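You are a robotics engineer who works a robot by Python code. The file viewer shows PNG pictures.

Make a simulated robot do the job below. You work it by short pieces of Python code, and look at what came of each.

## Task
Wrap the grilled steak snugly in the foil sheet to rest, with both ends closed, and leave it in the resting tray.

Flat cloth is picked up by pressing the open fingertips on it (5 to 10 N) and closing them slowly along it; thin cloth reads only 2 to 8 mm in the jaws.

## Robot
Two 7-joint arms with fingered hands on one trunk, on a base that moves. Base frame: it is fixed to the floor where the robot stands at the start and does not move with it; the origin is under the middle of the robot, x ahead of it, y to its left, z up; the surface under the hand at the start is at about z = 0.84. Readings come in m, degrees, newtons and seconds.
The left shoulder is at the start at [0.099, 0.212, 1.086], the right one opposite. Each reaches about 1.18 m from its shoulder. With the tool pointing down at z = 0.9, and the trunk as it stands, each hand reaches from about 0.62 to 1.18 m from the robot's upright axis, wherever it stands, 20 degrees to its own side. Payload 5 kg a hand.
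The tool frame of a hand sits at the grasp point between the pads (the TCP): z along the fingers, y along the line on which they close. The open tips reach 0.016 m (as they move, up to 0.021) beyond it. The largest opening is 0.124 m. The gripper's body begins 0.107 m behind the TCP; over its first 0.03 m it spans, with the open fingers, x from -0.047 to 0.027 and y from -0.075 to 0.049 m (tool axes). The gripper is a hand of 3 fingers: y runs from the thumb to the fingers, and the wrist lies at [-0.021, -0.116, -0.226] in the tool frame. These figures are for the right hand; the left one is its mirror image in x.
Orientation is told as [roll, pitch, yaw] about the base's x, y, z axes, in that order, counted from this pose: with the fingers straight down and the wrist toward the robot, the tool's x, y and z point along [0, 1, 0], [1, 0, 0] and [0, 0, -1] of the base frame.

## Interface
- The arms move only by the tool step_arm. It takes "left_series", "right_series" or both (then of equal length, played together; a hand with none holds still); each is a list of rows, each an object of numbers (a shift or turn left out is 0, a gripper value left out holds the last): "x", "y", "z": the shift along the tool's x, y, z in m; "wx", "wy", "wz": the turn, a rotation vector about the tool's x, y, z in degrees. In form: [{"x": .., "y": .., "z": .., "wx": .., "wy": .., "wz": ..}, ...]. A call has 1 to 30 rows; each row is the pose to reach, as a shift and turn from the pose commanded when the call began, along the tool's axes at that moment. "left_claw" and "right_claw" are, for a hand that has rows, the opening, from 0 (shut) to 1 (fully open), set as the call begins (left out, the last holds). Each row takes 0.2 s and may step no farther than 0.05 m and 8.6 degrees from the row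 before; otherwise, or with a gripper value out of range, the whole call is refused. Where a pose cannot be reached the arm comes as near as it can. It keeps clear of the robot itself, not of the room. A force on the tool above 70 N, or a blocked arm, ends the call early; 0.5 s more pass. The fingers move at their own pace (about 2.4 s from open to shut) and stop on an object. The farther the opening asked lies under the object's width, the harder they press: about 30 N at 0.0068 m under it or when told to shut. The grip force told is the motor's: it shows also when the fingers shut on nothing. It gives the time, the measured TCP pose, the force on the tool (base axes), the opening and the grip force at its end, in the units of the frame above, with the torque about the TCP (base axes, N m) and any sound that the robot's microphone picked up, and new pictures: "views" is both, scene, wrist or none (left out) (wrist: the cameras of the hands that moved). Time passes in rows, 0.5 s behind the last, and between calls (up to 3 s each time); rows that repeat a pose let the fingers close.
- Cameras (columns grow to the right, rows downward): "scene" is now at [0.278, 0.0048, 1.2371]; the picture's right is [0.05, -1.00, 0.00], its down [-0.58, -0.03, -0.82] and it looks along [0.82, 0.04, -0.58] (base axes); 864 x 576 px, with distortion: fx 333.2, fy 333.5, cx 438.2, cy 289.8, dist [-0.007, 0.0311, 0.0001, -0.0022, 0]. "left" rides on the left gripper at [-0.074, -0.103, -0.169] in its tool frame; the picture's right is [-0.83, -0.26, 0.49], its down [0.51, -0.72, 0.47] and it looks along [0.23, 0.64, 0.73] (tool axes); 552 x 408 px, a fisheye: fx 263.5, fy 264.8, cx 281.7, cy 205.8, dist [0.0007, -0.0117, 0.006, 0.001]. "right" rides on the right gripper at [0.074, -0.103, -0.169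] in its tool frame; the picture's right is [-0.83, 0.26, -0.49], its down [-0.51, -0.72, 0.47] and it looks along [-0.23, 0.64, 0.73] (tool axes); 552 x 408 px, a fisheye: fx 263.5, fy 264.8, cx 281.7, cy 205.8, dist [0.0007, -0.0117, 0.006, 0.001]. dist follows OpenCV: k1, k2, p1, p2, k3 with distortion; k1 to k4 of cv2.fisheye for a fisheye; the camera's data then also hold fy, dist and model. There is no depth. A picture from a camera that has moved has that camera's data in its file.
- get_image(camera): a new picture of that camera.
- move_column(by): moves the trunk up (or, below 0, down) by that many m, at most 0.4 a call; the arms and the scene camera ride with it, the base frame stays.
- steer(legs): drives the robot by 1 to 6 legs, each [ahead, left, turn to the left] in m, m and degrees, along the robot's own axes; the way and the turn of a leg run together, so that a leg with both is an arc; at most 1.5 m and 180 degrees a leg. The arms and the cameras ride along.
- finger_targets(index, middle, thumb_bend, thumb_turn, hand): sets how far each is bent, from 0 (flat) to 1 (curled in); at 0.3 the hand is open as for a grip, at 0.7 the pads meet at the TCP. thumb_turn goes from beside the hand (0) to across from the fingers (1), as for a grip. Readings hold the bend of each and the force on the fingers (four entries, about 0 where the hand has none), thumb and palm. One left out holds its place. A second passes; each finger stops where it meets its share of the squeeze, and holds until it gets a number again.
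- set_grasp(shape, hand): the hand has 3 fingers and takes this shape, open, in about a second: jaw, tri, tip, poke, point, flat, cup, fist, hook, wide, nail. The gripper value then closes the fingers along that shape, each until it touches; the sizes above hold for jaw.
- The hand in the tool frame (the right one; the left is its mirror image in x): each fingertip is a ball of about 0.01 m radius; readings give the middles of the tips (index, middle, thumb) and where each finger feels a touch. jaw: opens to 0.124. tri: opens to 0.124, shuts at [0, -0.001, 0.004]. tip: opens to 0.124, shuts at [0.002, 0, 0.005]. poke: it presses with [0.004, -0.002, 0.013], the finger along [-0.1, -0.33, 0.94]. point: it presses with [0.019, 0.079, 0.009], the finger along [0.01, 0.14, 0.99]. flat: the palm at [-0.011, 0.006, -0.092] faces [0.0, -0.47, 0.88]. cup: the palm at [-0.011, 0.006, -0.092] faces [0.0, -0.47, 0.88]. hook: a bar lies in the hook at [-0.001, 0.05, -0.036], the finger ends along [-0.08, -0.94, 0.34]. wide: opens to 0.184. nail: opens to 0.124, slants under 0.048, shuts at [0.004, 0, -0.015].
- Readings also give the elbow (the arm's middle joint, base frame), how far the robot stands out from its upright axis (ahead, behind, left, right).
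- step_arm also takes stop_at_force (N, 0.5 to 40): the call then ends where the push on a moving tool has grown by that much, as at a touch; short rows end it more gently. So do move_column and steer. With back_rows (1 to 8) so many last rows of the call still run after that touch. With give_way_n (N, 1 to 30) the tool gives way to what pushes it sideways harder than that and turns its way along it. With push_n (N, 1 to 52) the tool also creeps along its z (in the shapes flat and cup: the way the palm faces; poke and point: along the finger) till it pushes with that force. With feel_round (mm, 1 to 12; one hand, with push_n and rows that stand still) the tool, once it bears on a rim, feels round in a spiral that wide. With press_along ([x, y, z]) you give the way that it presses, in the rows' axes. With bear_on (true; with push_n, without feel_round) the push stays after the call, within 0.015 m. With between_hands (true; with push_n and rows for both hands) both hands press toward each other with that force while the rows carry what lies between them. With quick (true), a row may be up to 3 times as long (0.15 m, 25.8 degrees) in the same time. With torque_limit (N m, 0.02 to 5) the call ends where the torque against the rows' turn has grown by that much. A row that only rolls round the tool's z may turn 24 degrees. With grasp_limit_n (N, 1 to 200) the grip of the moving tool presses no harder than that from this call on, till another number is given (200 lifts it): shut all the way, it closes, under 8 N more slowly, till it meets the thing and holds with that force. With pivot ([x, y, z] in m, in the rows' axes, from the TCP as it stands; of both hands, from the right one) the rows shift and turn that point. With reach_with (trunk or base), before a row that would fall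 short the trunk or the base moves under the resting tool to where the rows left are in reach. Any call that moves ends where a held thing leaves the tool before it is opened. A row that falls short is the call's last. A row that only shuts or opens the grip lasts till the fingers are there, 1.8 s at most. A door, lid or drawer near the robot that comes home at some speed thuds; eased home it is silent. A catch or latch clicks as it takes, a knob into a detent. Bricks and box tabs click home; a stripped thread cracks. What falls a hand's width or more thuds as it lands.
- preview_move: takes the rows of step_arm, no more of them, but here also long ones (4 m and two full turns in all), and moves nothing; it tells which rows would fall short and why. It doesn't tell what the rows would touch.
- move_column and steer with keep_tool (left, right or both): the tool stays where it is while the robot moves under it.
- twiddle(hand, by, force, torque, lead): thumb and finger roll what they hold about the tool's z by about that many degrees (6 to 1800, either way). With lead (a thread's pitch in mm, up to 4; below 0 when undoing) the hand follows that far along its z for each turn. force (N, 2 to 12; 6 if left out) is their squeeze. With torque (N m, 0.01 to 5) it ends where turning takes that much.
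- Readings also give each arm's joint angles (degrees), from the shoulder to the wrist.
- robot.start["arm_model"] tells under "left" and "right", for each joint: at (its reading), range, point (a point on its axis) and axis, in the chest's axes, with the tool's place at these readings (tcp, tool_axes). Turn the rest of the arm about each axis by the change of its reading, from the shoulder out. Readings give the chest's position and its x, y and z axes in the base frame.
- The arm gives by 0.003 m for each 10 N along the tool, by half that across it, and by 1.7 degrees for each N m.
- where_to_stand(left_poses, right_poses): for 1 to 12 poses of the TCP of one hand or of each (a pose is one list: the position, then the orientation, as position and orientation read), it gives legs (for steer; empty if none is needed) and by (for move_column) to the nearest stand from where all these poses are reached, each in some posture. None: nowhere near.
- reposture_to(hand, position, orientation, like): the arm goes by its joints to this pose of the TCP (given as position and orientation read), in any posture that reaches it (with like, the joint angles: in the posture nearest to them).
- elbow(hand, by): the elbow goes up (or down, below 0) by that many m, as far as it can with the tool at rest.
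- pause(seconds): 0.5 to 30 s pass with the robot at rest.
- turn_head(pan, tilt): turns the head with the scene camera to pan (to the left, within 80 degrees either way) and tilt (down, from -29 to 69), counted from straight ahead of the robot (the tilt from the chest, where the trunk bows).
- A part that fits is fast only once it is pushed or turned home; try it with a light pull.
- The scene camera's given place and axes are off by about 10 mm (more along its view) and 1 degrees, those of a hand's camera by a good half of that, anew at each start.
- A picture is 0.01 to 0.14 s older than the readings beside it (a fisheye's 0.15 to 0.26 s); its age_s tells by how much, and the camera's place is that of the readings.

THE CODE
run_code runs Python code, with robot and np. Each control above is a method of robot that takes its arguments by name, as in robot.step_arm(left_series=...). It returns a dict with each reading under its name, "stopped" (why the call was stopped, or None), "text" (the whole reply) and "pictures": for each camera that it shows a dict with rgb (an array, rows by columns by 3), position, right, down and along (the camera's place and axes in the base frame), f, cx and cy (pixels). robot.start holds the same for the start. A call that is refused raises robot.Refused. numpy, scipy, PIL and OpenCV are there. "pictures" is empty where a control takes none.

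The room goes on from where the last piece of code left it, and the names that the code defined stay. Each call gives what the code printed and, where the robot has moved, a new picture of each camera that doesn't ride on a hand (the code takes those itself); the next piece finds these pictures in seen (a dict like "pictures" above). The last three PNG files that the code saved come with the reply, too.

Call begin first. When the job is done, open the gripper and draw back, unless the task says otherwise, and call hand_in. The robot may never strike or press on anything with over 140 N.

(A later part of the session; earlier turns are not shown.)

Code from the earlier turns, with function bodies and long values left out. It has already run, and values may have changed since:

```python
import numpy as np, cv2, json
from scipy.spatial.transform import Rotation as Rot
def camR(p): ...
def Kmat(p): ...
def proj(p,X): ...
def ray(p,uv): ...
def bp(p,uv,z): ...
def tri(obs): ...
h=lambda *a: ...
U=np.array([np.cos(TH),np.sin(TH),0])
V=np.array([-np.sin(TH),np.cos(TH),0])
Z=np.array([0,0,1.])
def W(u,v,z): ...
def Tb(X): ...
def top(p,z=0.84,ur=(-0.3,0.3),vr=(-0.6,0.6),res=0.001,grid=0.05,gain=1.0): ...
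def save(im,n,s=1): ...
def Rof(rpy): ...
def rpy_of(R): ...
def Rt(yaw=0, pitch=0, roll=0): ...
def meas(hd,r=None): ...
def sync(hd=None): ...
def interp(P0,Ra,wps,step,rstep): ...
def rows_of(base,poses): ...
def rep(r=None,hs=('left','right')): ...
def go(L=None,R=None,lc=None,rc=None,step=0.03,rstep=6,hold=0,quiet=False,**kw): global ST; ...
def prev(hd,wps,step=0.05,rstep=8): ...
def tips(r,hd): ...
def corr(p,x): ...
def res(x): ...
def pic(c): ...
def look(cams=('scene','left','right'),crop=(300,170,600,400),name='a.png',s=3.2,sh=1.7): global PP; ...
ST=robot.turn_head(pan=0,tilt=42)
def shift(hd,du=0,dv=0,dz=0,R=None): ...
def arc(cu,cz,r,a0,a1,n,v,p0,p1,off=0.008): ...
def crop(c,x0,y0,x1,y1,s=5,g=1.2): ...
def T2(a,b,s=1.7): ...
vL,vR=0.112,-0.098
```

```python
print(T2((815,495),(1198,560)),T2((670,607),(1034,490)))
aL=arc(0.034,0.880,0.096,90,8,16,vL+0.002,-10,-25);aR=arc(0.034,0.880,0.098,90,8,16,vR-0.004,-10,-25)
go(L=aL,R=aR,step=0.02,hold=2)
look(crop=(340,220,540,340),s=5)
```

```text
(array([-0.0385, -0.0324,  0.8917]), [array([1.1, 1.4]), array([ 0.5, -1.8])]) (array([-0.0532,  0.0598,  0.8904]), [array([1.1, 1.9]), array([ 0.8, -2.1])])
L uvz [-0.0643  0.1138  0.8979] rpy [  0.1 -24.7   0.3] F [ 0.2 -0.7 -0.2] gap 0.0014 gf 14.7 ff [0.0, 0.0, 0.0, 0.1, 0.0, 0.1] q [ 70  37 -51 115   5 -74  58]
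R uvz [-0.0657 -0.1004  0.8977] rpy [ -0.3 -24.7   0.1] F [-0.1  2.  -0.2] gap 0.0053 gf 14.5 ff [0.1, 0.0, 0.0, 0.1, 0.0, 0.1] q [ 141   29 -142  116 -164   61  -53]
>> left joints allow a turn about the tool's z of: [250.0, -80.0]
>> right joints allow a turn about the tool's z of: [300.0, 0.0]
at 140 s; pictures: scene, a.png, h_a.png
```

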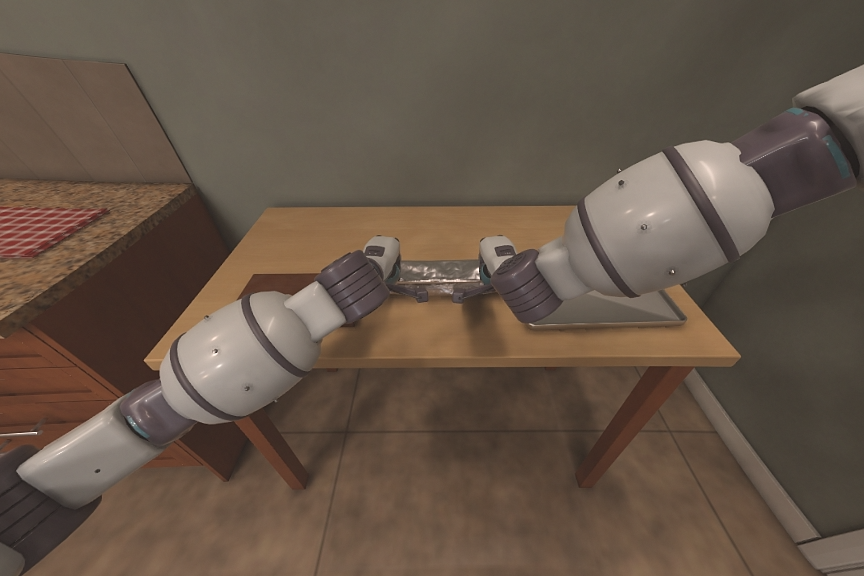

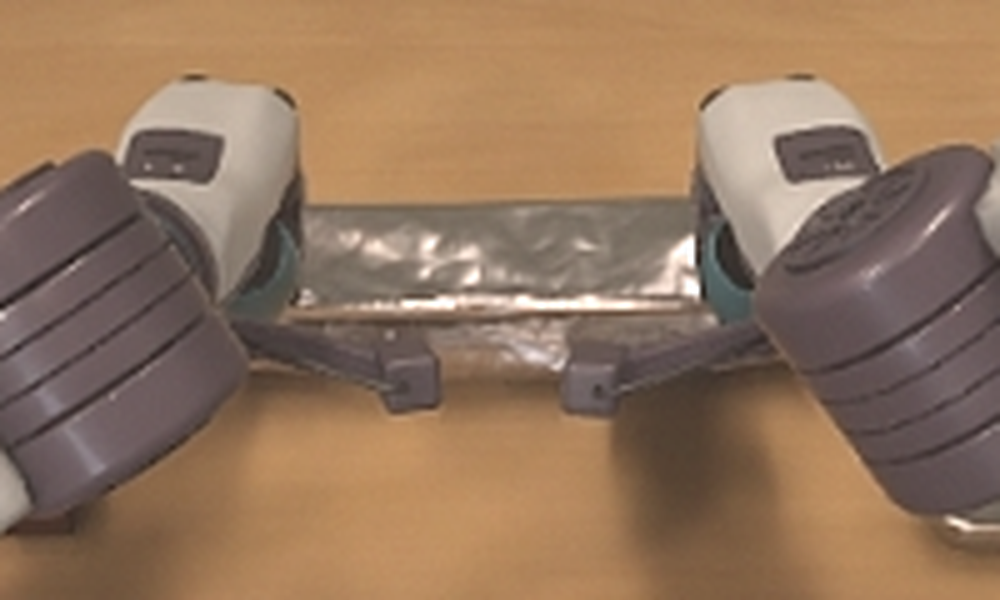

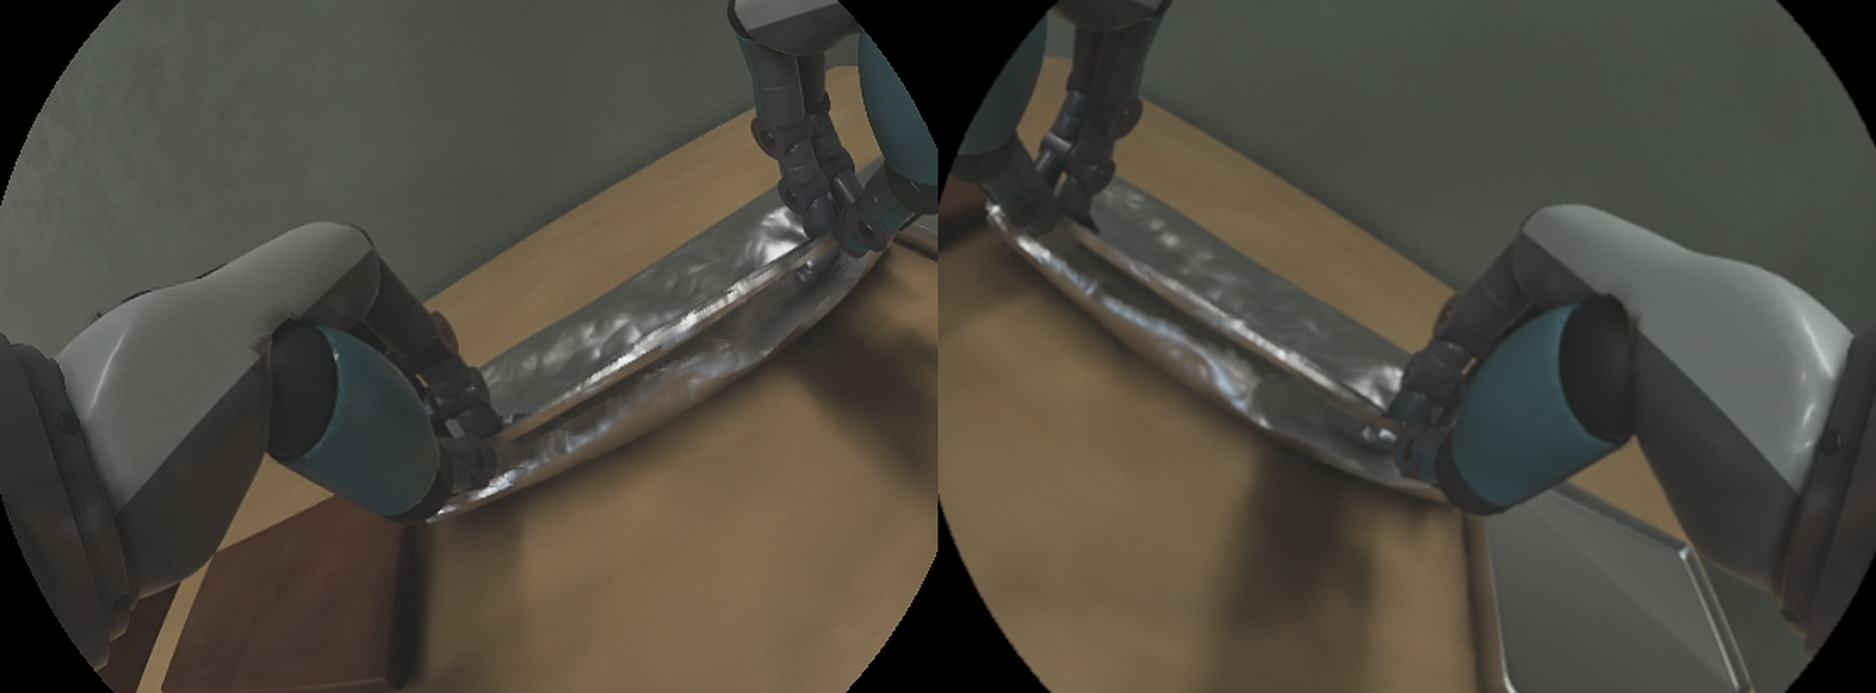

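```python
go(L=[(W(-0.073,0.113,0.884),Rt(0,-22)),(W(-0.078,0.113,0.872),Rt(0,-20))],R=[(W(-0.076,-0.099,0.882),Rt(0,-22)),(W(-0.081,-0.099,0.868),Rt(0,-20))],step=0.004,hold=2)
look(crop=(340,220,540,340),s=5)
```

```text
L uvz [-0.0759  0.113   0.8688] rpy [  0.1 -20.    0.3] F [-0.4  0.   0.5] gap 0.0014 gf 15.1 ff [0.0, 0.0, 0.1, 0.0, 0.0, 0.1] q [ 70  37 -51 115   9 -76  57]
R uvz [-0.0806 -0.0975  0.8646] rpy [  0.  -19.8  -0.3] F [-0.2  0.9  0. ] gap 0.0006 gf 15.3 ff [0.0, 0.0, 0.0, 0.0, 0.1, 0.0] q [ 129   38 -126  115 -161   64  -70]
>> left joints allow a turn about the tool's z of: [240.0, -70.0]
>> right joints allow a turn about the tool's z of: [330.0, -70.0]
at 143 s; pictures: scene, a.png, h_a.png
```

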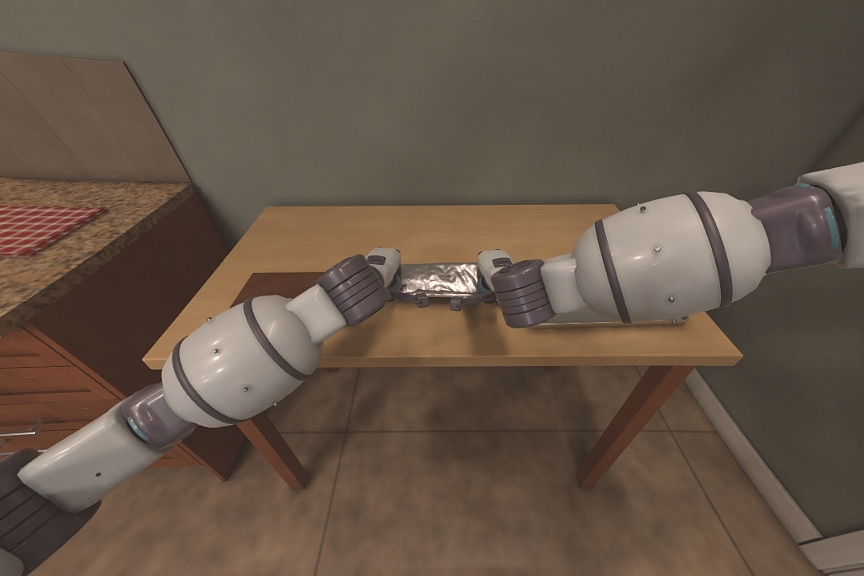

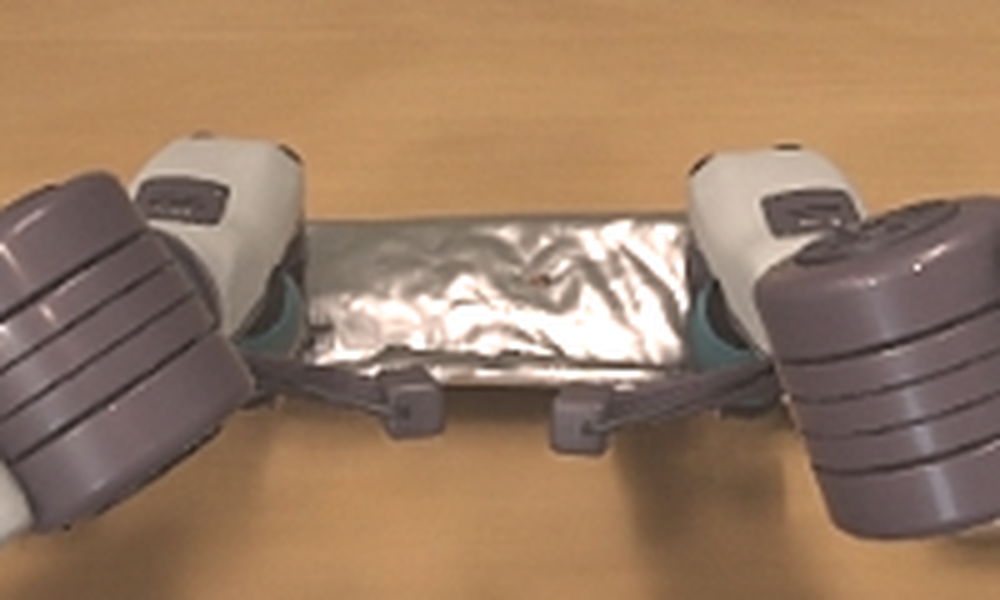

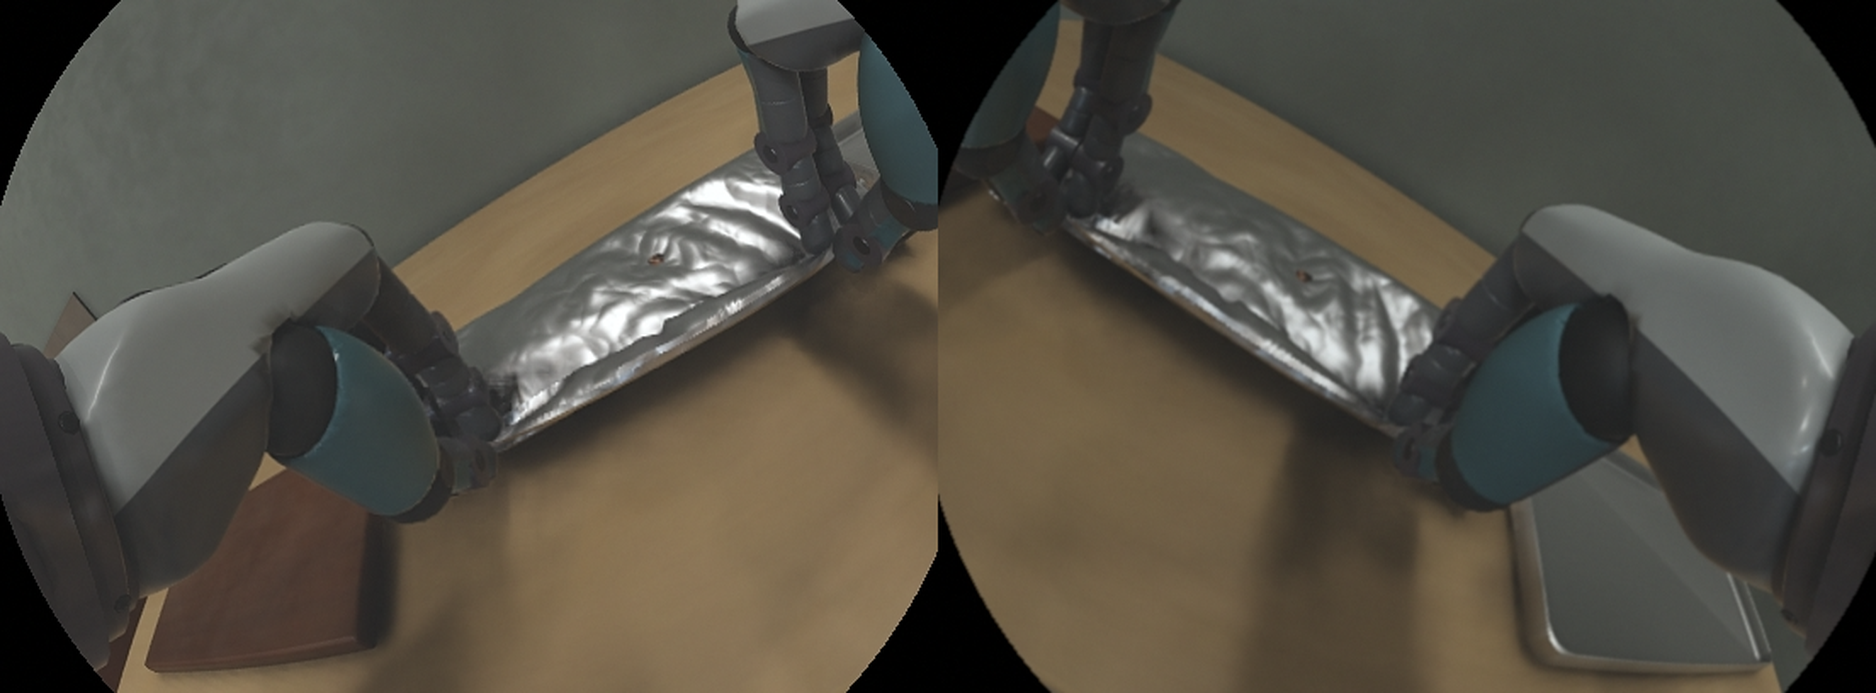

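```python
go(L=(W(-0.077,0.112,0.8625),Rt(0,-12)),R=(W(-0.078,-0.098,0.8625),Rt(0,-12)),step=0.003,rstep=2,hold=2)
go(L=shift('left',-0.008),R=shift('right',-0.008),lc=0.2,rc=0.2,step=0.003,hold=2)
go(L=shift('left',-0.004,0,0.05),R=shift('right',-0.004,0,0.05),step=0.008)
go(L=(W(-0.05,0.16,0.98),Rt(0,10)),R=(W(-0.05,-0.15,0.98),Rt(0,10)),hold=2)
look(crop=(340,220,540,330),s=5)
k=dict(ur=(-0.13,0.1),vr=(-0.2,0.2),res=0.0007,grid=0.05,gain=1.1)
save(np.vstack([np.hstack([top(PP[c],z=z,**k) for c in PP]) for z in (0.845,0.875)]),'t.png')
```

```text
L uvz [-0.0767  0.1124  0.8599] rpy [  0.  -12.    0.3] F [0.5 0.4 1.4] gap 0.0014 gf 15.5 ff [0.0, 0.1, 0.0, 0.0, 0.0, 0.1] q [ 72  36 -50 112  17 -80  54]
R uvz [-0.0783 -0.0955  0.8595] rpy [ -0.1 -12.1  -0.2] F [-0.3 -0.   0.9] gap 0.0006 gf 15.0 ff [0.1, 0.0, 0.0, 0.0, 0.0, 0.0] q [ 131   37 -126  112 -149   59  -76]
>> left joints allow a turn about the tool's z of: [230.0, -60.0]
>> right joints allow a turn about the tool's z of: [300.0, -50.0]
L uvz [-0.084   0.1109  0.8615] rpy [  0.  -11.9   0.3] F [2.4 0.6 3.9] gap 0.0244 gf 0.0 ff [0.0, 0.1, 0.0, 0.0, 3.7, 0.0] q [ 72  36 -51 112  17 -80  55]
R uvz [-0.0851 -0.0959  0.8606] rpy [ -0.  -12.   -0.4] F [1.7 0.7 4.4] gap 0.0255 gf 0.0 ff [0.1, 0.0, 0.0, 0.1, 4.3, 0.0] q [ 130   37 -126  113 -150   59  -76]
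>> left joints allow a turn about the tool's z of: [230.0, -50.0]
>> right joints allow a turn about the tool's z of: [300.0, -50.0]
L uvz [-0.0894  0.111   0.9096] rpy [  0.1 -12.    0.3] F [0.3 0.1 0.2] gap 0.023 gf 0.1 ff [0.0, 0.1, 0.0, 0.0, 0.0, 0.0] q [ 74  36 -49 115  20 -85  54]
R uvz [-0.0901 -0.097   0.9093] rpy [ -0.1 -12.   -0.4] F [-0.1  0.1 -0.6] gap 0.0241 gf 0.1 ff [0.0, 0.1, 0.0, 0.0, 0.0, 0.0] q [ 134   39 -124  115 -145   60  -79]
>> left joints allow a turn about the tool's z of: [230.0, -50.0]
>> right joints allow a turn about the tool's z of: [300.0, -50.0]
L uvz [-0.0485  0.16    0.9757] rpy [-0.  10.   0.2] F [-0.1 -0.6  0. ] gap 0.023 gf 0.1 ff [0.1, 0.0, 0.0, 0.1, 0.1, 0.1] q [ 87  32 -44  97  44 -99  41]
R uvz [-0.0491 -0.1489  0.9763] rpy [-0.4 10.3 -0.2] F [0.1 0.4 0. ] gap 0.0237 gf 0.1 ff [0.0, 0.0, 0.1, 0.0, 0.0, 0.0] q [ 142   37 -124   97  -98   55 -117]
>> left joints allow a turn about the tool's z of: [150.0, -150.0]
>> right joints allow a turn about the tool's z of: [160.0, -30.0]
at 149 s; pictures: scene, a.png, h_a.png, t.png
```

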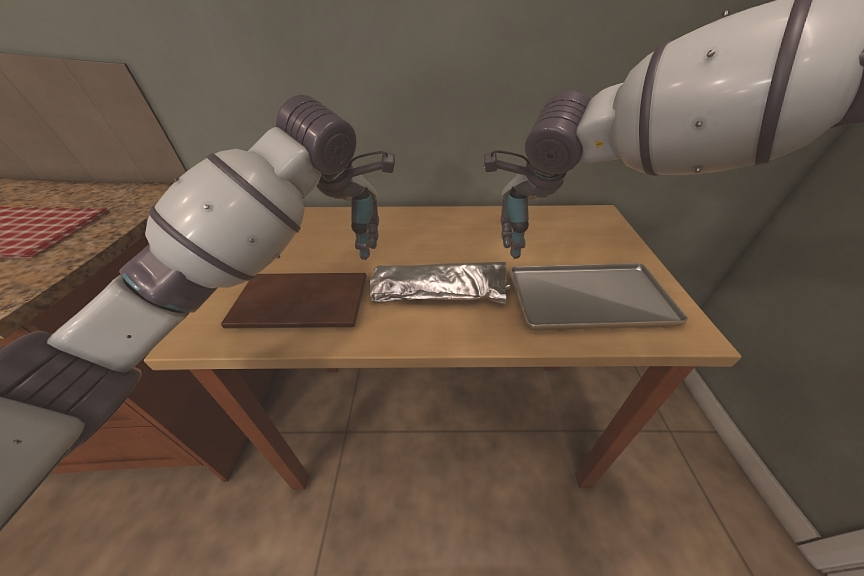

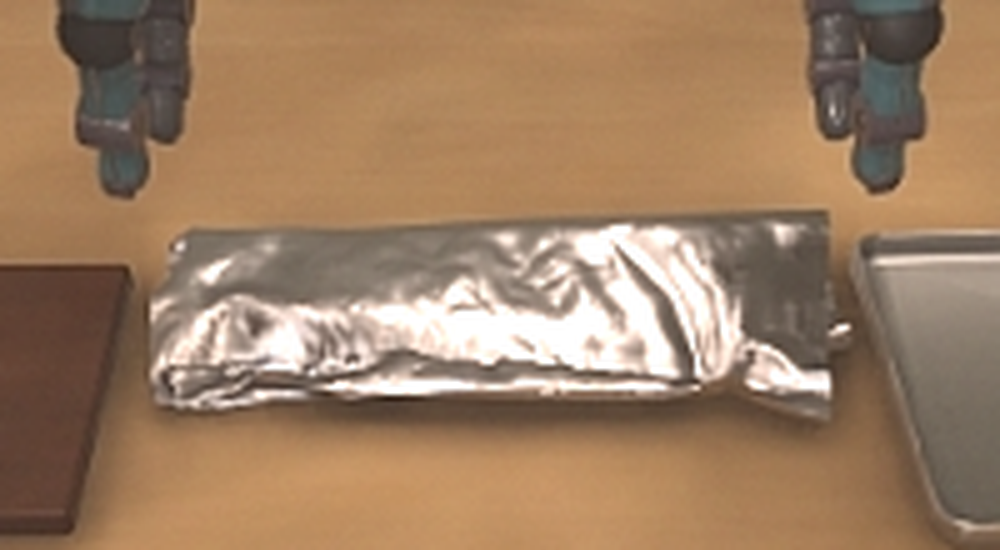

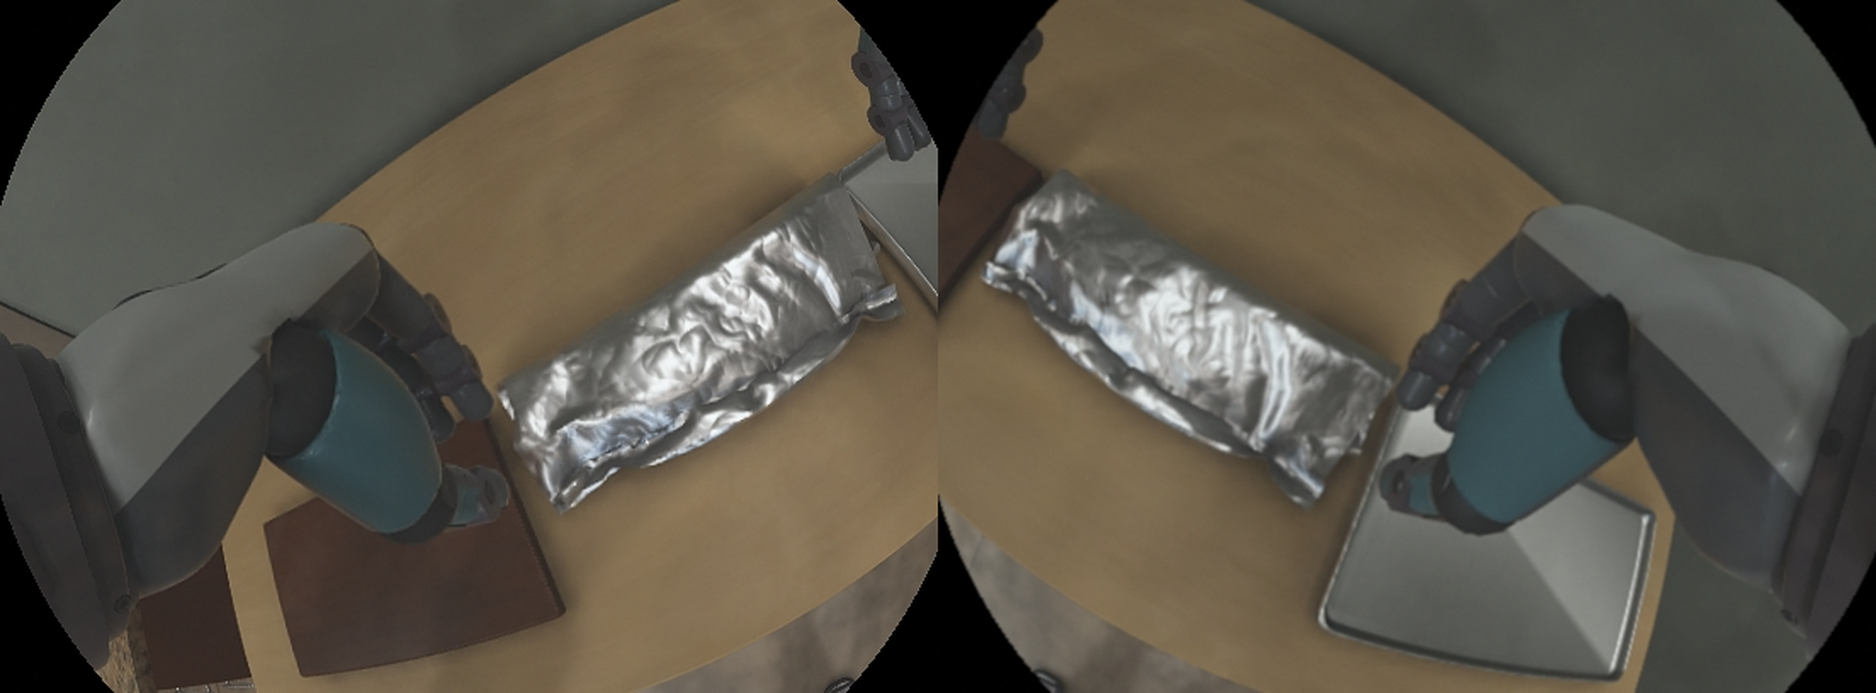

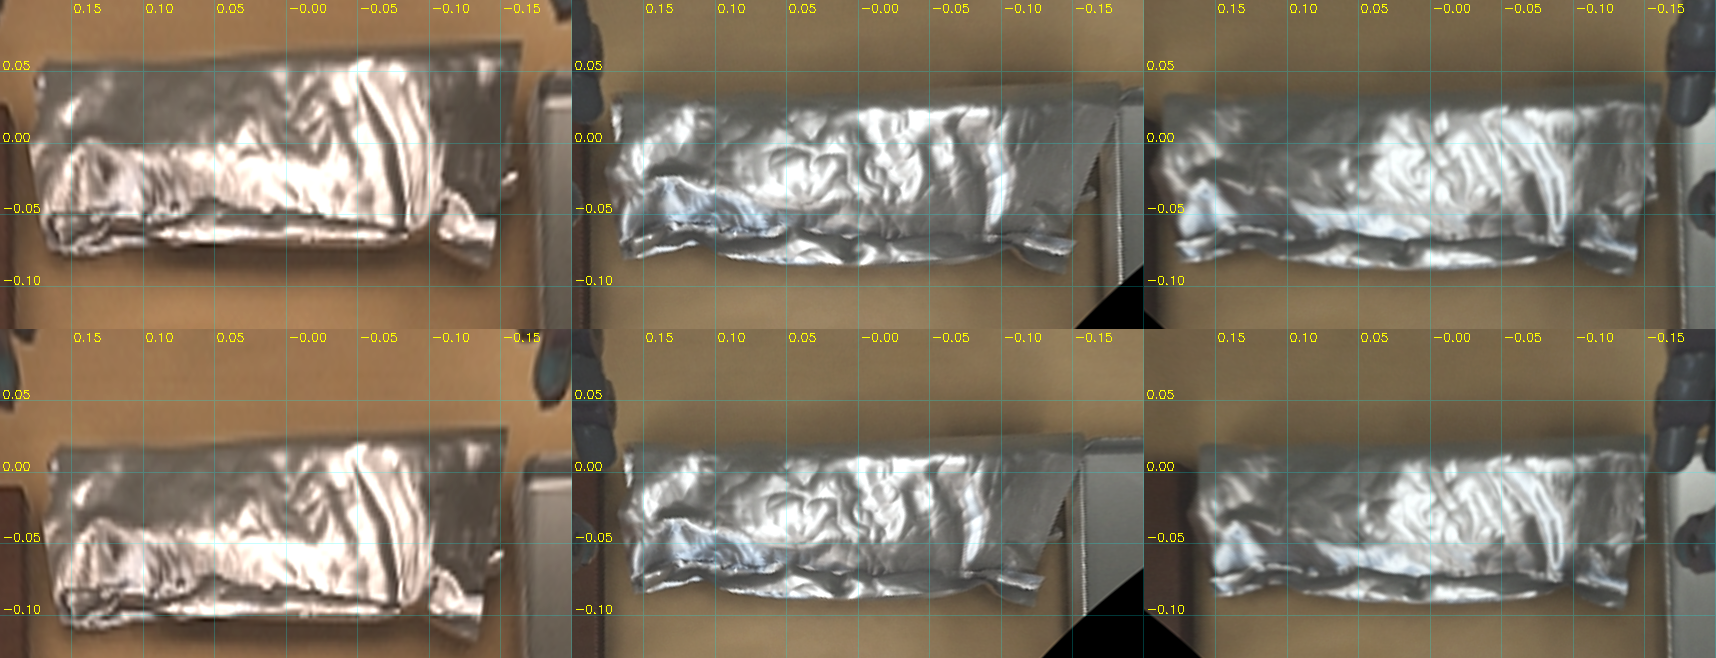

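```python
print('hem mid',T2((766,392),(1130,385)))
print('NL corner',T2((561,514),(984,282)),'NR',T2((903,316),(1311,509)))
print('FL',T2((500,383),(1062,168)),'FR',T2((838,173),(1401,373)))
# side view pose for right hand: x down, camera looks along +v
def Raxes(x,z):
    z=np.array(z,float);z/=np.linalg.norm(z);x=np.array(x,float);x-=z*(x@z);x/=np.linalg.norm(x)
    return np.array([x,np.cross(z,x),z]).T
for ang in (0,20):
    z=U*np.cos(np.radians(ang))+V*np.sin(np.radians(ang))-0.3*Z
    Rr=Raxes(-Z,z)
    print(robot.where_to_stand(right_poses=[list(W(0.1,-0.27,0.96))+list(rpy_of(Rr))])['text'])
    prev('right',(W(0.1,-0.27,0.96),Rr))
```

```text
hem mid (array([-0.0818,  0.0024,  0.8743]), [array([0.5, 1. ]), array([ 0.6, -0.9])])
NL corner (array([-0.0836,  0.1615,  0.8529]), [array([0.5, 1. ]), array([ 0.6, -0.9])]) NR (array([-0.0912, -0.144 ,  0.8389]), [array([-0.4, -0.3]), array([-0.1,  0.6])])
FL (array([0.017 , 0.158 , 0.8795]), [array([0.2, 0.3]), array([ 0.2, -0.3])]) FR (array([ 0.0163, -0.1518,  0.8873]), [array([0.1, 0.4]), array([ 0.3, -0.2])])
legs: []
by: 0.0
right hand would fall short: row 1 (row 1: joint 5, 7 at its end (1 is at the shoulder); short by 0.033 m and 22.0 degrees; another posture of the arm reaches the last pose; with reach_with the robot looks for a place from which the rows are in reach)
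right fingertips at the last pose, as now bent (base frame): [[1.039, -0.14, 0.948], [1.045, -0.137, 0.971], [1.053, -0.181, 0.956]]
legs: [[0.075, 0.0, 0.0]]
by: 0.0
right hand would fall short: row 1 (row 1: joint 5, 7 at its end (1 is at the shoulder); short by 0.033 m and 23.0 degrees; another posture of the arm reaches the last pose; with reach_with the robot looks for a place from which the rows are in reach)
right fingertips at the last pose, as now bent (base frame): [[1.032, -0.142, 0.948], [1.037, -0.137, 0.971], [1.059, -0.177, 0.956]]
at 149 s; pictures: scene
```

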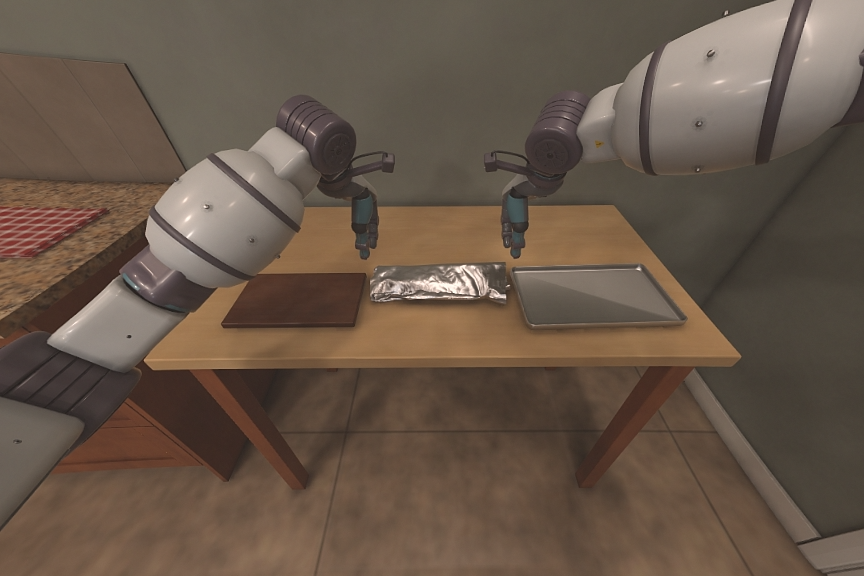

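```python
go(L=(W(-0.05,0.30,1.05),Rt(0,0)),R=(W(-0.08,-0.30,1.12),Rt(0,0)),hold=1)
try:
    ST=robot.reposture_to(hand='right',position=list(W(-0.08,-0.30,1.12)),orientation=list(rpy_of(Rt())),like=ST['left_joint angles'])
    sync('right');rep()
except robot.Refused as e: print('refused',e)
```

```text
L uvz [-0.0494  0.2984  1.0472] rpy [-0.1  0.2  0.1] F [-0.6 -0.2  0. ] gap 0.023 gf 0.0 ff [0.0, 0.0, 0.0, 0.1, 0.1, 0.1] q [ 86  46 -36 102  48 -92  34]
R uvz [-0.0809 -0.298   1.1174] rpy [-0.1  0.1 -0.1] F [ 0.5 -0.7 -1.2] gap 0.0237 gf 0.0 ff [0.0, 0.0, 0.1, 0.1, 0.0, 0.1] q [ 150   58 -116  106 -102   62 -129]
>> left joints allow a turn about the tool's z of: [190.0, -150.0]
>> right joints allow a turn about the tool's z of: [320.0, -30.0]
L uvz [-0.0495  0.2982  1.0472] rpy [0.1 0.2 0.1] F [-0.5  0.7 -0.5] gap 0.023 gf 0.1 ff [0.0, 0.0, 0.1, 0.0, 0.1, 0.1] q [ 86  46 -36 102  48 -92  34]
R uvz [-0.0797 -0.301   1.12  ] rpy [0.4 0.  0.1] F [ 0.6 -0.5  0.4] gap 0.0237 gf 0.1 ff [0.0, 0.0, 0.1, 0.0, 0.1, 0.1] q [ 99  54 -48 106  60 -90  40]
at 158 s; pictures: scene
```

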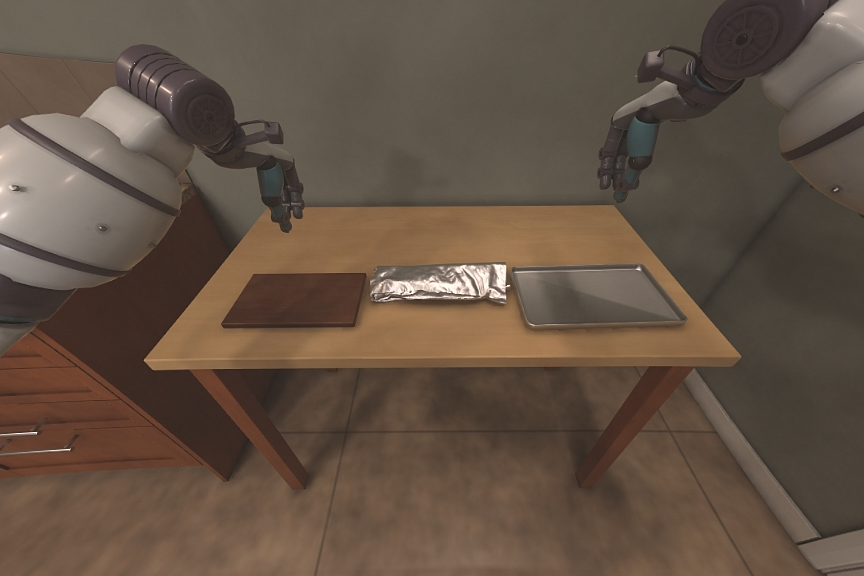

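```python
CAMOFF={'right':np.array([0.074,-0.103,-0.169]),'left':np.array([-0.074,-0.103,-0.169])}
def sidepose(hd,cam,a=25,dip=0,tilt=0):
    s=1 if hd=='right' else -1
    z=U*np.cos(np.radians(a))+s*V*np.sin(np.radians(a))
    z=z*np.cos(np.radians(dip))-Z*np.sin(np.radians(dip))
    Rr=Raxes(-s*Z,z)@Rot.from_euler('z',s*tilt,degrees=True).as_matrix()
    return (cam-Rr@CAMOFF[hd],Rr)
for dip,tilt in ((10,0),(15,-15),(15,15)):
    ps=sidepose('right',W(-0.03,-0.36,0.92),25,dip,tilt)
    print(dip,tilt,Tb(ps[0]),'wrist',Tb(ps[0]+ps[1]@np.array([-0.021,-0.116,-0.226])))
    prev('right',ps)
```

```text
10 0 [ 0.089  -0.1909  0.9635] wrist [-0.0604 -0.3885  1.0235]
every row is in reach
right fingertips at the last pose, as now bent (base frame): [[0.999, -0.071, 0.954], [1.001, -0.067, 0.978], [1.028, -0.103, 0.962]]
15 -15 [ 0.0783 -0.1786  0.9196] wrist [-0.0627 -0.362   1.0266]
every row is in reach
right fingertips at the last pose, as now bent (base frame): [[0.985, -0.066, 0.905], [0.985, -0.056, 0.927], [1.015, -0.093, 0.924]]
15 15 [ 0.107  -0.2075  0.9711] wrist [-0.0435 -0.4073  1.0201]
every row is in reach
right fingertips at the last pose, as now bent (base frame): [[1.02, -0.08, 0.967], [1.028, -0.08, 0.989], [1.049, -0.114, 0.964]]
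at 158 s; pictures: scene
```

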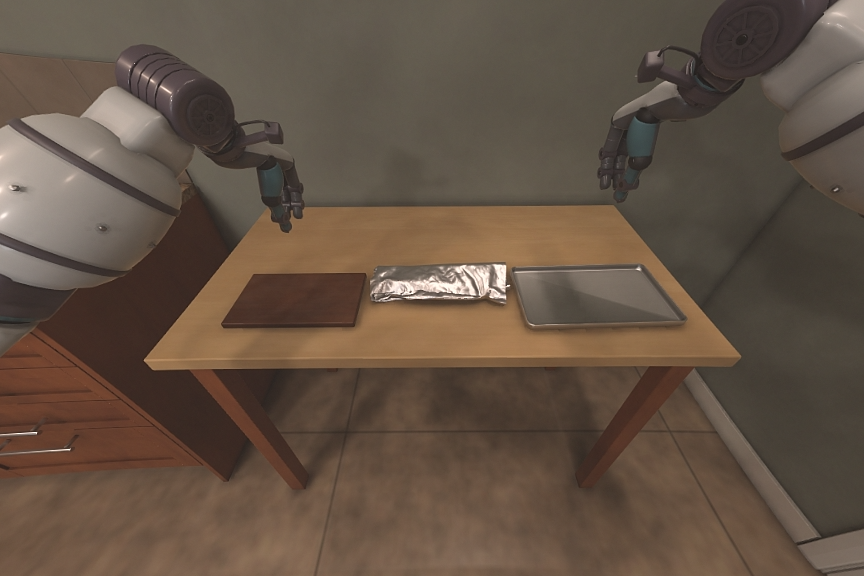

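```python
def vview(p,target,fov=0.2,size=(700,420),g=1.3,marks=None):
    d=target-p['position'];D=np.linalg.norm(d);d=d/D
    rt=np.cross(d,Z);rt/=np.linalg.norm(rt);dn=np.cross(d,rt)
    w,hh=size;sc=fov/w
    xx,yy=np.meshgrid((np.arange(w)-w/2)*sc,(np.arange(hh)-hh/2)*sc)
    X=target+xx[...,None]*rt+yy[...,None]*dn
    px=proj(p,X.reshape(-1,3)).reshape(hh,w,2).astype(np.float32)
    im=np.clip(cv2.remap(p['rgb'],px[...,0],px[...,1],cv2.INTER_CUBIC).astype(float)*g,0,255).astype(np.uint8)
    if marks is not None:
        for M in marks:
            e=M-p['position'];e=e/(e@d)*D
            cv2.circle(im,(int(e@rt/sc+w/2),int(e@dn/sc+hh/2)),2,(0,255,0),-1)
    return im
pR=sidepose('right',W(-0.03,-0.35,0.92),25,12,5);pL=sidepose('left',W(-0.03,0.36,0.92),25,12,5)
up=lambda ps,dz:(ps[0]+dz*Z,ps[1])
prev('left',up(pL,0.13));prev('left',pL)
go(L=up(pL,0.13),R=up(pR,0.13),hold=1)
print(ST['left_elbow'],ST['right_elbow'])
```

```text
every row is in reach
left fingertips at the last pose, as now bent (base frame): [[0.906, 0.261, 1.086], [0.911, 0.262, 1.109], [0.912, 0.307, 1.09]]
every row is in reach
left fingertips at the last pose, as now bent (base frame): [[0.906, 0.261, 0.956], [0.911, 0.262, 0.979], [0.912, 0.307, 0.96]]
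L uvz [0.0948 0.1952 1.0936] rpy [  77.5   -5.  -113.6] F [1.1 0.1 0.4] gap 0.023 gf 0.1 ff [0.0, 0.0, 0.0, 0.0, 0.0, 0.0] q [  83   39  -35   79  117  -50 -134]
R uvz [ 0.0953 -0.1848  1.0947] rpy [-77.7  -4.7 114.1] F [-0.2 -0.1  0. ] gap 0.0237 gf 0.1 ff [0.0, 0.0, 0.0, 0.1, 0.0, 0.0] q [  85   42  -41   79  122  -47 -137]
>> left joints allow a turn about the tool's z of: [230.0, -260.0]
>> right joints allow a turn about the tool's z of: [260.0, -230.0]
[0.2833, 0.419, 1.0193] [0.5768, -0.5518, 1.0346]
at 163 s; pictures: scene
```

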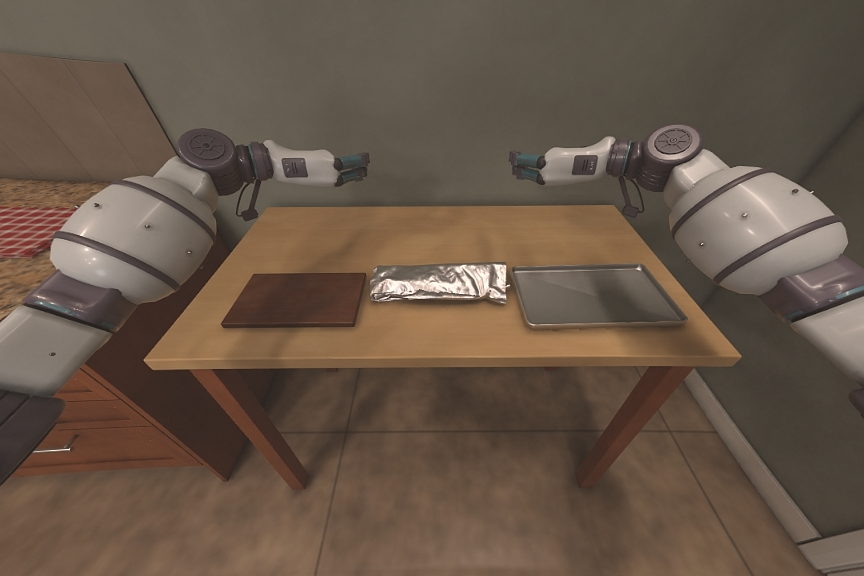

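```python
go(L=pL,R=pR,step=0.015,hold=3)
print(ST['left_elbow'],ST['right_elbow'])
def ends(uc,name='e.png',vl=0.14,vr=-0.13,fov=0.2):
    global PP
    PP={c:pic(c) for c in ('scene','left','right')}
    save(np.hstack([vview(PP['left'],W(uc,vl,0.86),fov,(850,480)),vview(PP['right'],W(uc,vr,0.86),fov,(850,480))]),name)
ends(-0.03)
```

```text
L uvz [0.0956 0.1947 0.9638] rpy [  77.5   -5.  -113.6] F [-0.1  0.4  0.5] gap 0.023 gf 0.0 ff [0.0, 0.0, 0.0, 0.0, 0.0, 0.1] q [  74   36  -32   74  119  -50 -147]
R uvz [ 0.0949 -0.1857  0.9648] rpy [-77.7  -4.7 114.1] F [-0.9 -0.8  0.3] gap 0.0237 gf 0.0 ff [0.0, 0.0, 0.0, 0.1, 0.1, 0.1] q [  76   39  -39   74  125  -47 -150]
>> left joints allow a turn about the tool's z of: [240.0, -240.0]
>> right joints allow a turn about the tool's z of: [240.0, -240.0]
[0.2686, 0.3902, 0.9554] [0.5509, -0.5357, 0.9738]
at 166 s; pictures: scene, e.png
```

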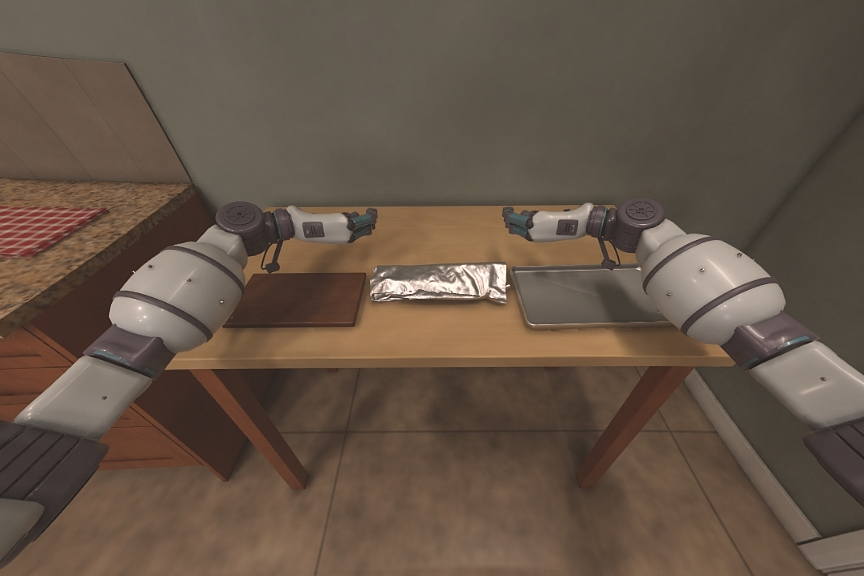

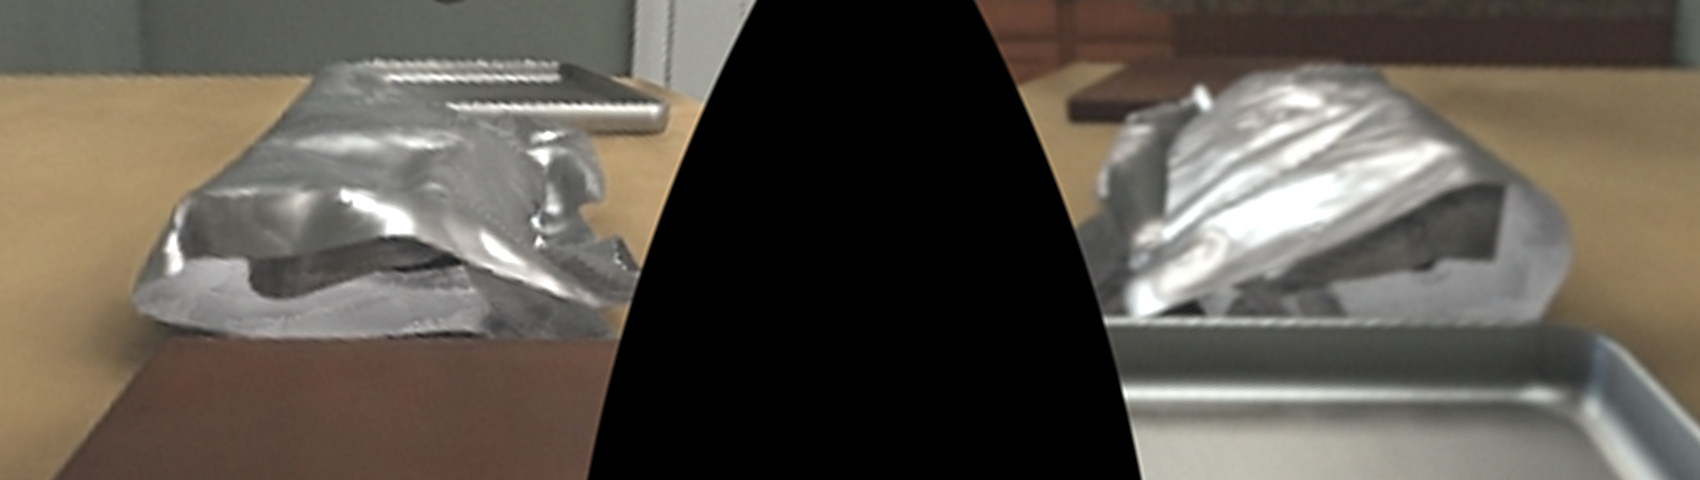

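```python
pR=sidepose('right',W(-0.045,-0.37,0.92),38,12,5)
go(L=[up(pL,0.1),(W(-0.021,0.10,1.02),Rt(0,0))],R=pR,lc=0.81,hold=1)
go(L=(W(-0.021,0.055,0.91),Rt(0,0)),step=0.015,hold=2)
print(Tb(tips(ST,'left')))
go(L=(W(-0.021,0.055,0.859),Rt(0,0)),step=0.004,stop_at_force=6)
def side(uc,v=0.0,name='e.png',hd='right',fov=0.22):
    save(vview(PP[hd],W(uc,v,0.86),fov,(900,500)),name)
look(crop=(340,220,540,330),s=5,sh=1.2);side(-0.03,-0.05)
```

```text
L uvz [-0.0211  0.0991  1.0172] rpy [0.  0.  0.2] F [ 0.2  0.  -0.6] gap 0.1019 gf 0.1 ff [0.1, 0.1, 0.0, 0.1, 0.0, 0.1] q [  84   22  -36   98   28 -100   37]
R uvz [ 0.0404 -0.1822  0.966 ] rpy [-77.8  -4.4 126.8] F [-0.9 -0.2  0.2] gap 0.0237 gf 0.1 ff [0.1, 0.0, 0.0, 0.0, 0.0, 0.1] q [  75   41  -38   74  131  -61 -155]
>> left joints allow a turn about the tool's z of: [200.0, -30.0]
>> right joints allow a turn about the tool's z of: [160.0, -60.0]
L uvz [-0.0193  0.0549  0.9086] rpy [0.1 0.  0.2] F [-0.1 -0.2 -0.8] gap 0.1019 gf 0.1 ff [0.1, 0.0, 0.0, 0.1, 0.0, 0.0] q [ 78  19 -41  96  22 -92  40]
>> left joints allow a turn about the tool's z of: [200.0, -40.0]
[[ 0.0406  0.0465  0.9035]
 [ 0.0409  0.0709  0.9031]
 [-0.0811  0.0546  0.905 ]]
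L uvz [-0.0193  0.0546  0.8566] rpy [0.1 0.1 0.2] F [ 0.2 -0.4  0.3] gap 0.1019 gf 0.2 ff [0.0, 0.1, 0.0, 0.1, 0.0, 0.1] q [ 75  20 -42  94  20 -88  41]
>> left joints allow a turn about the tool's z of: [200.0, -50.0]
at 176 s; pictures: scene, a.png, h_a.png, e.png
```

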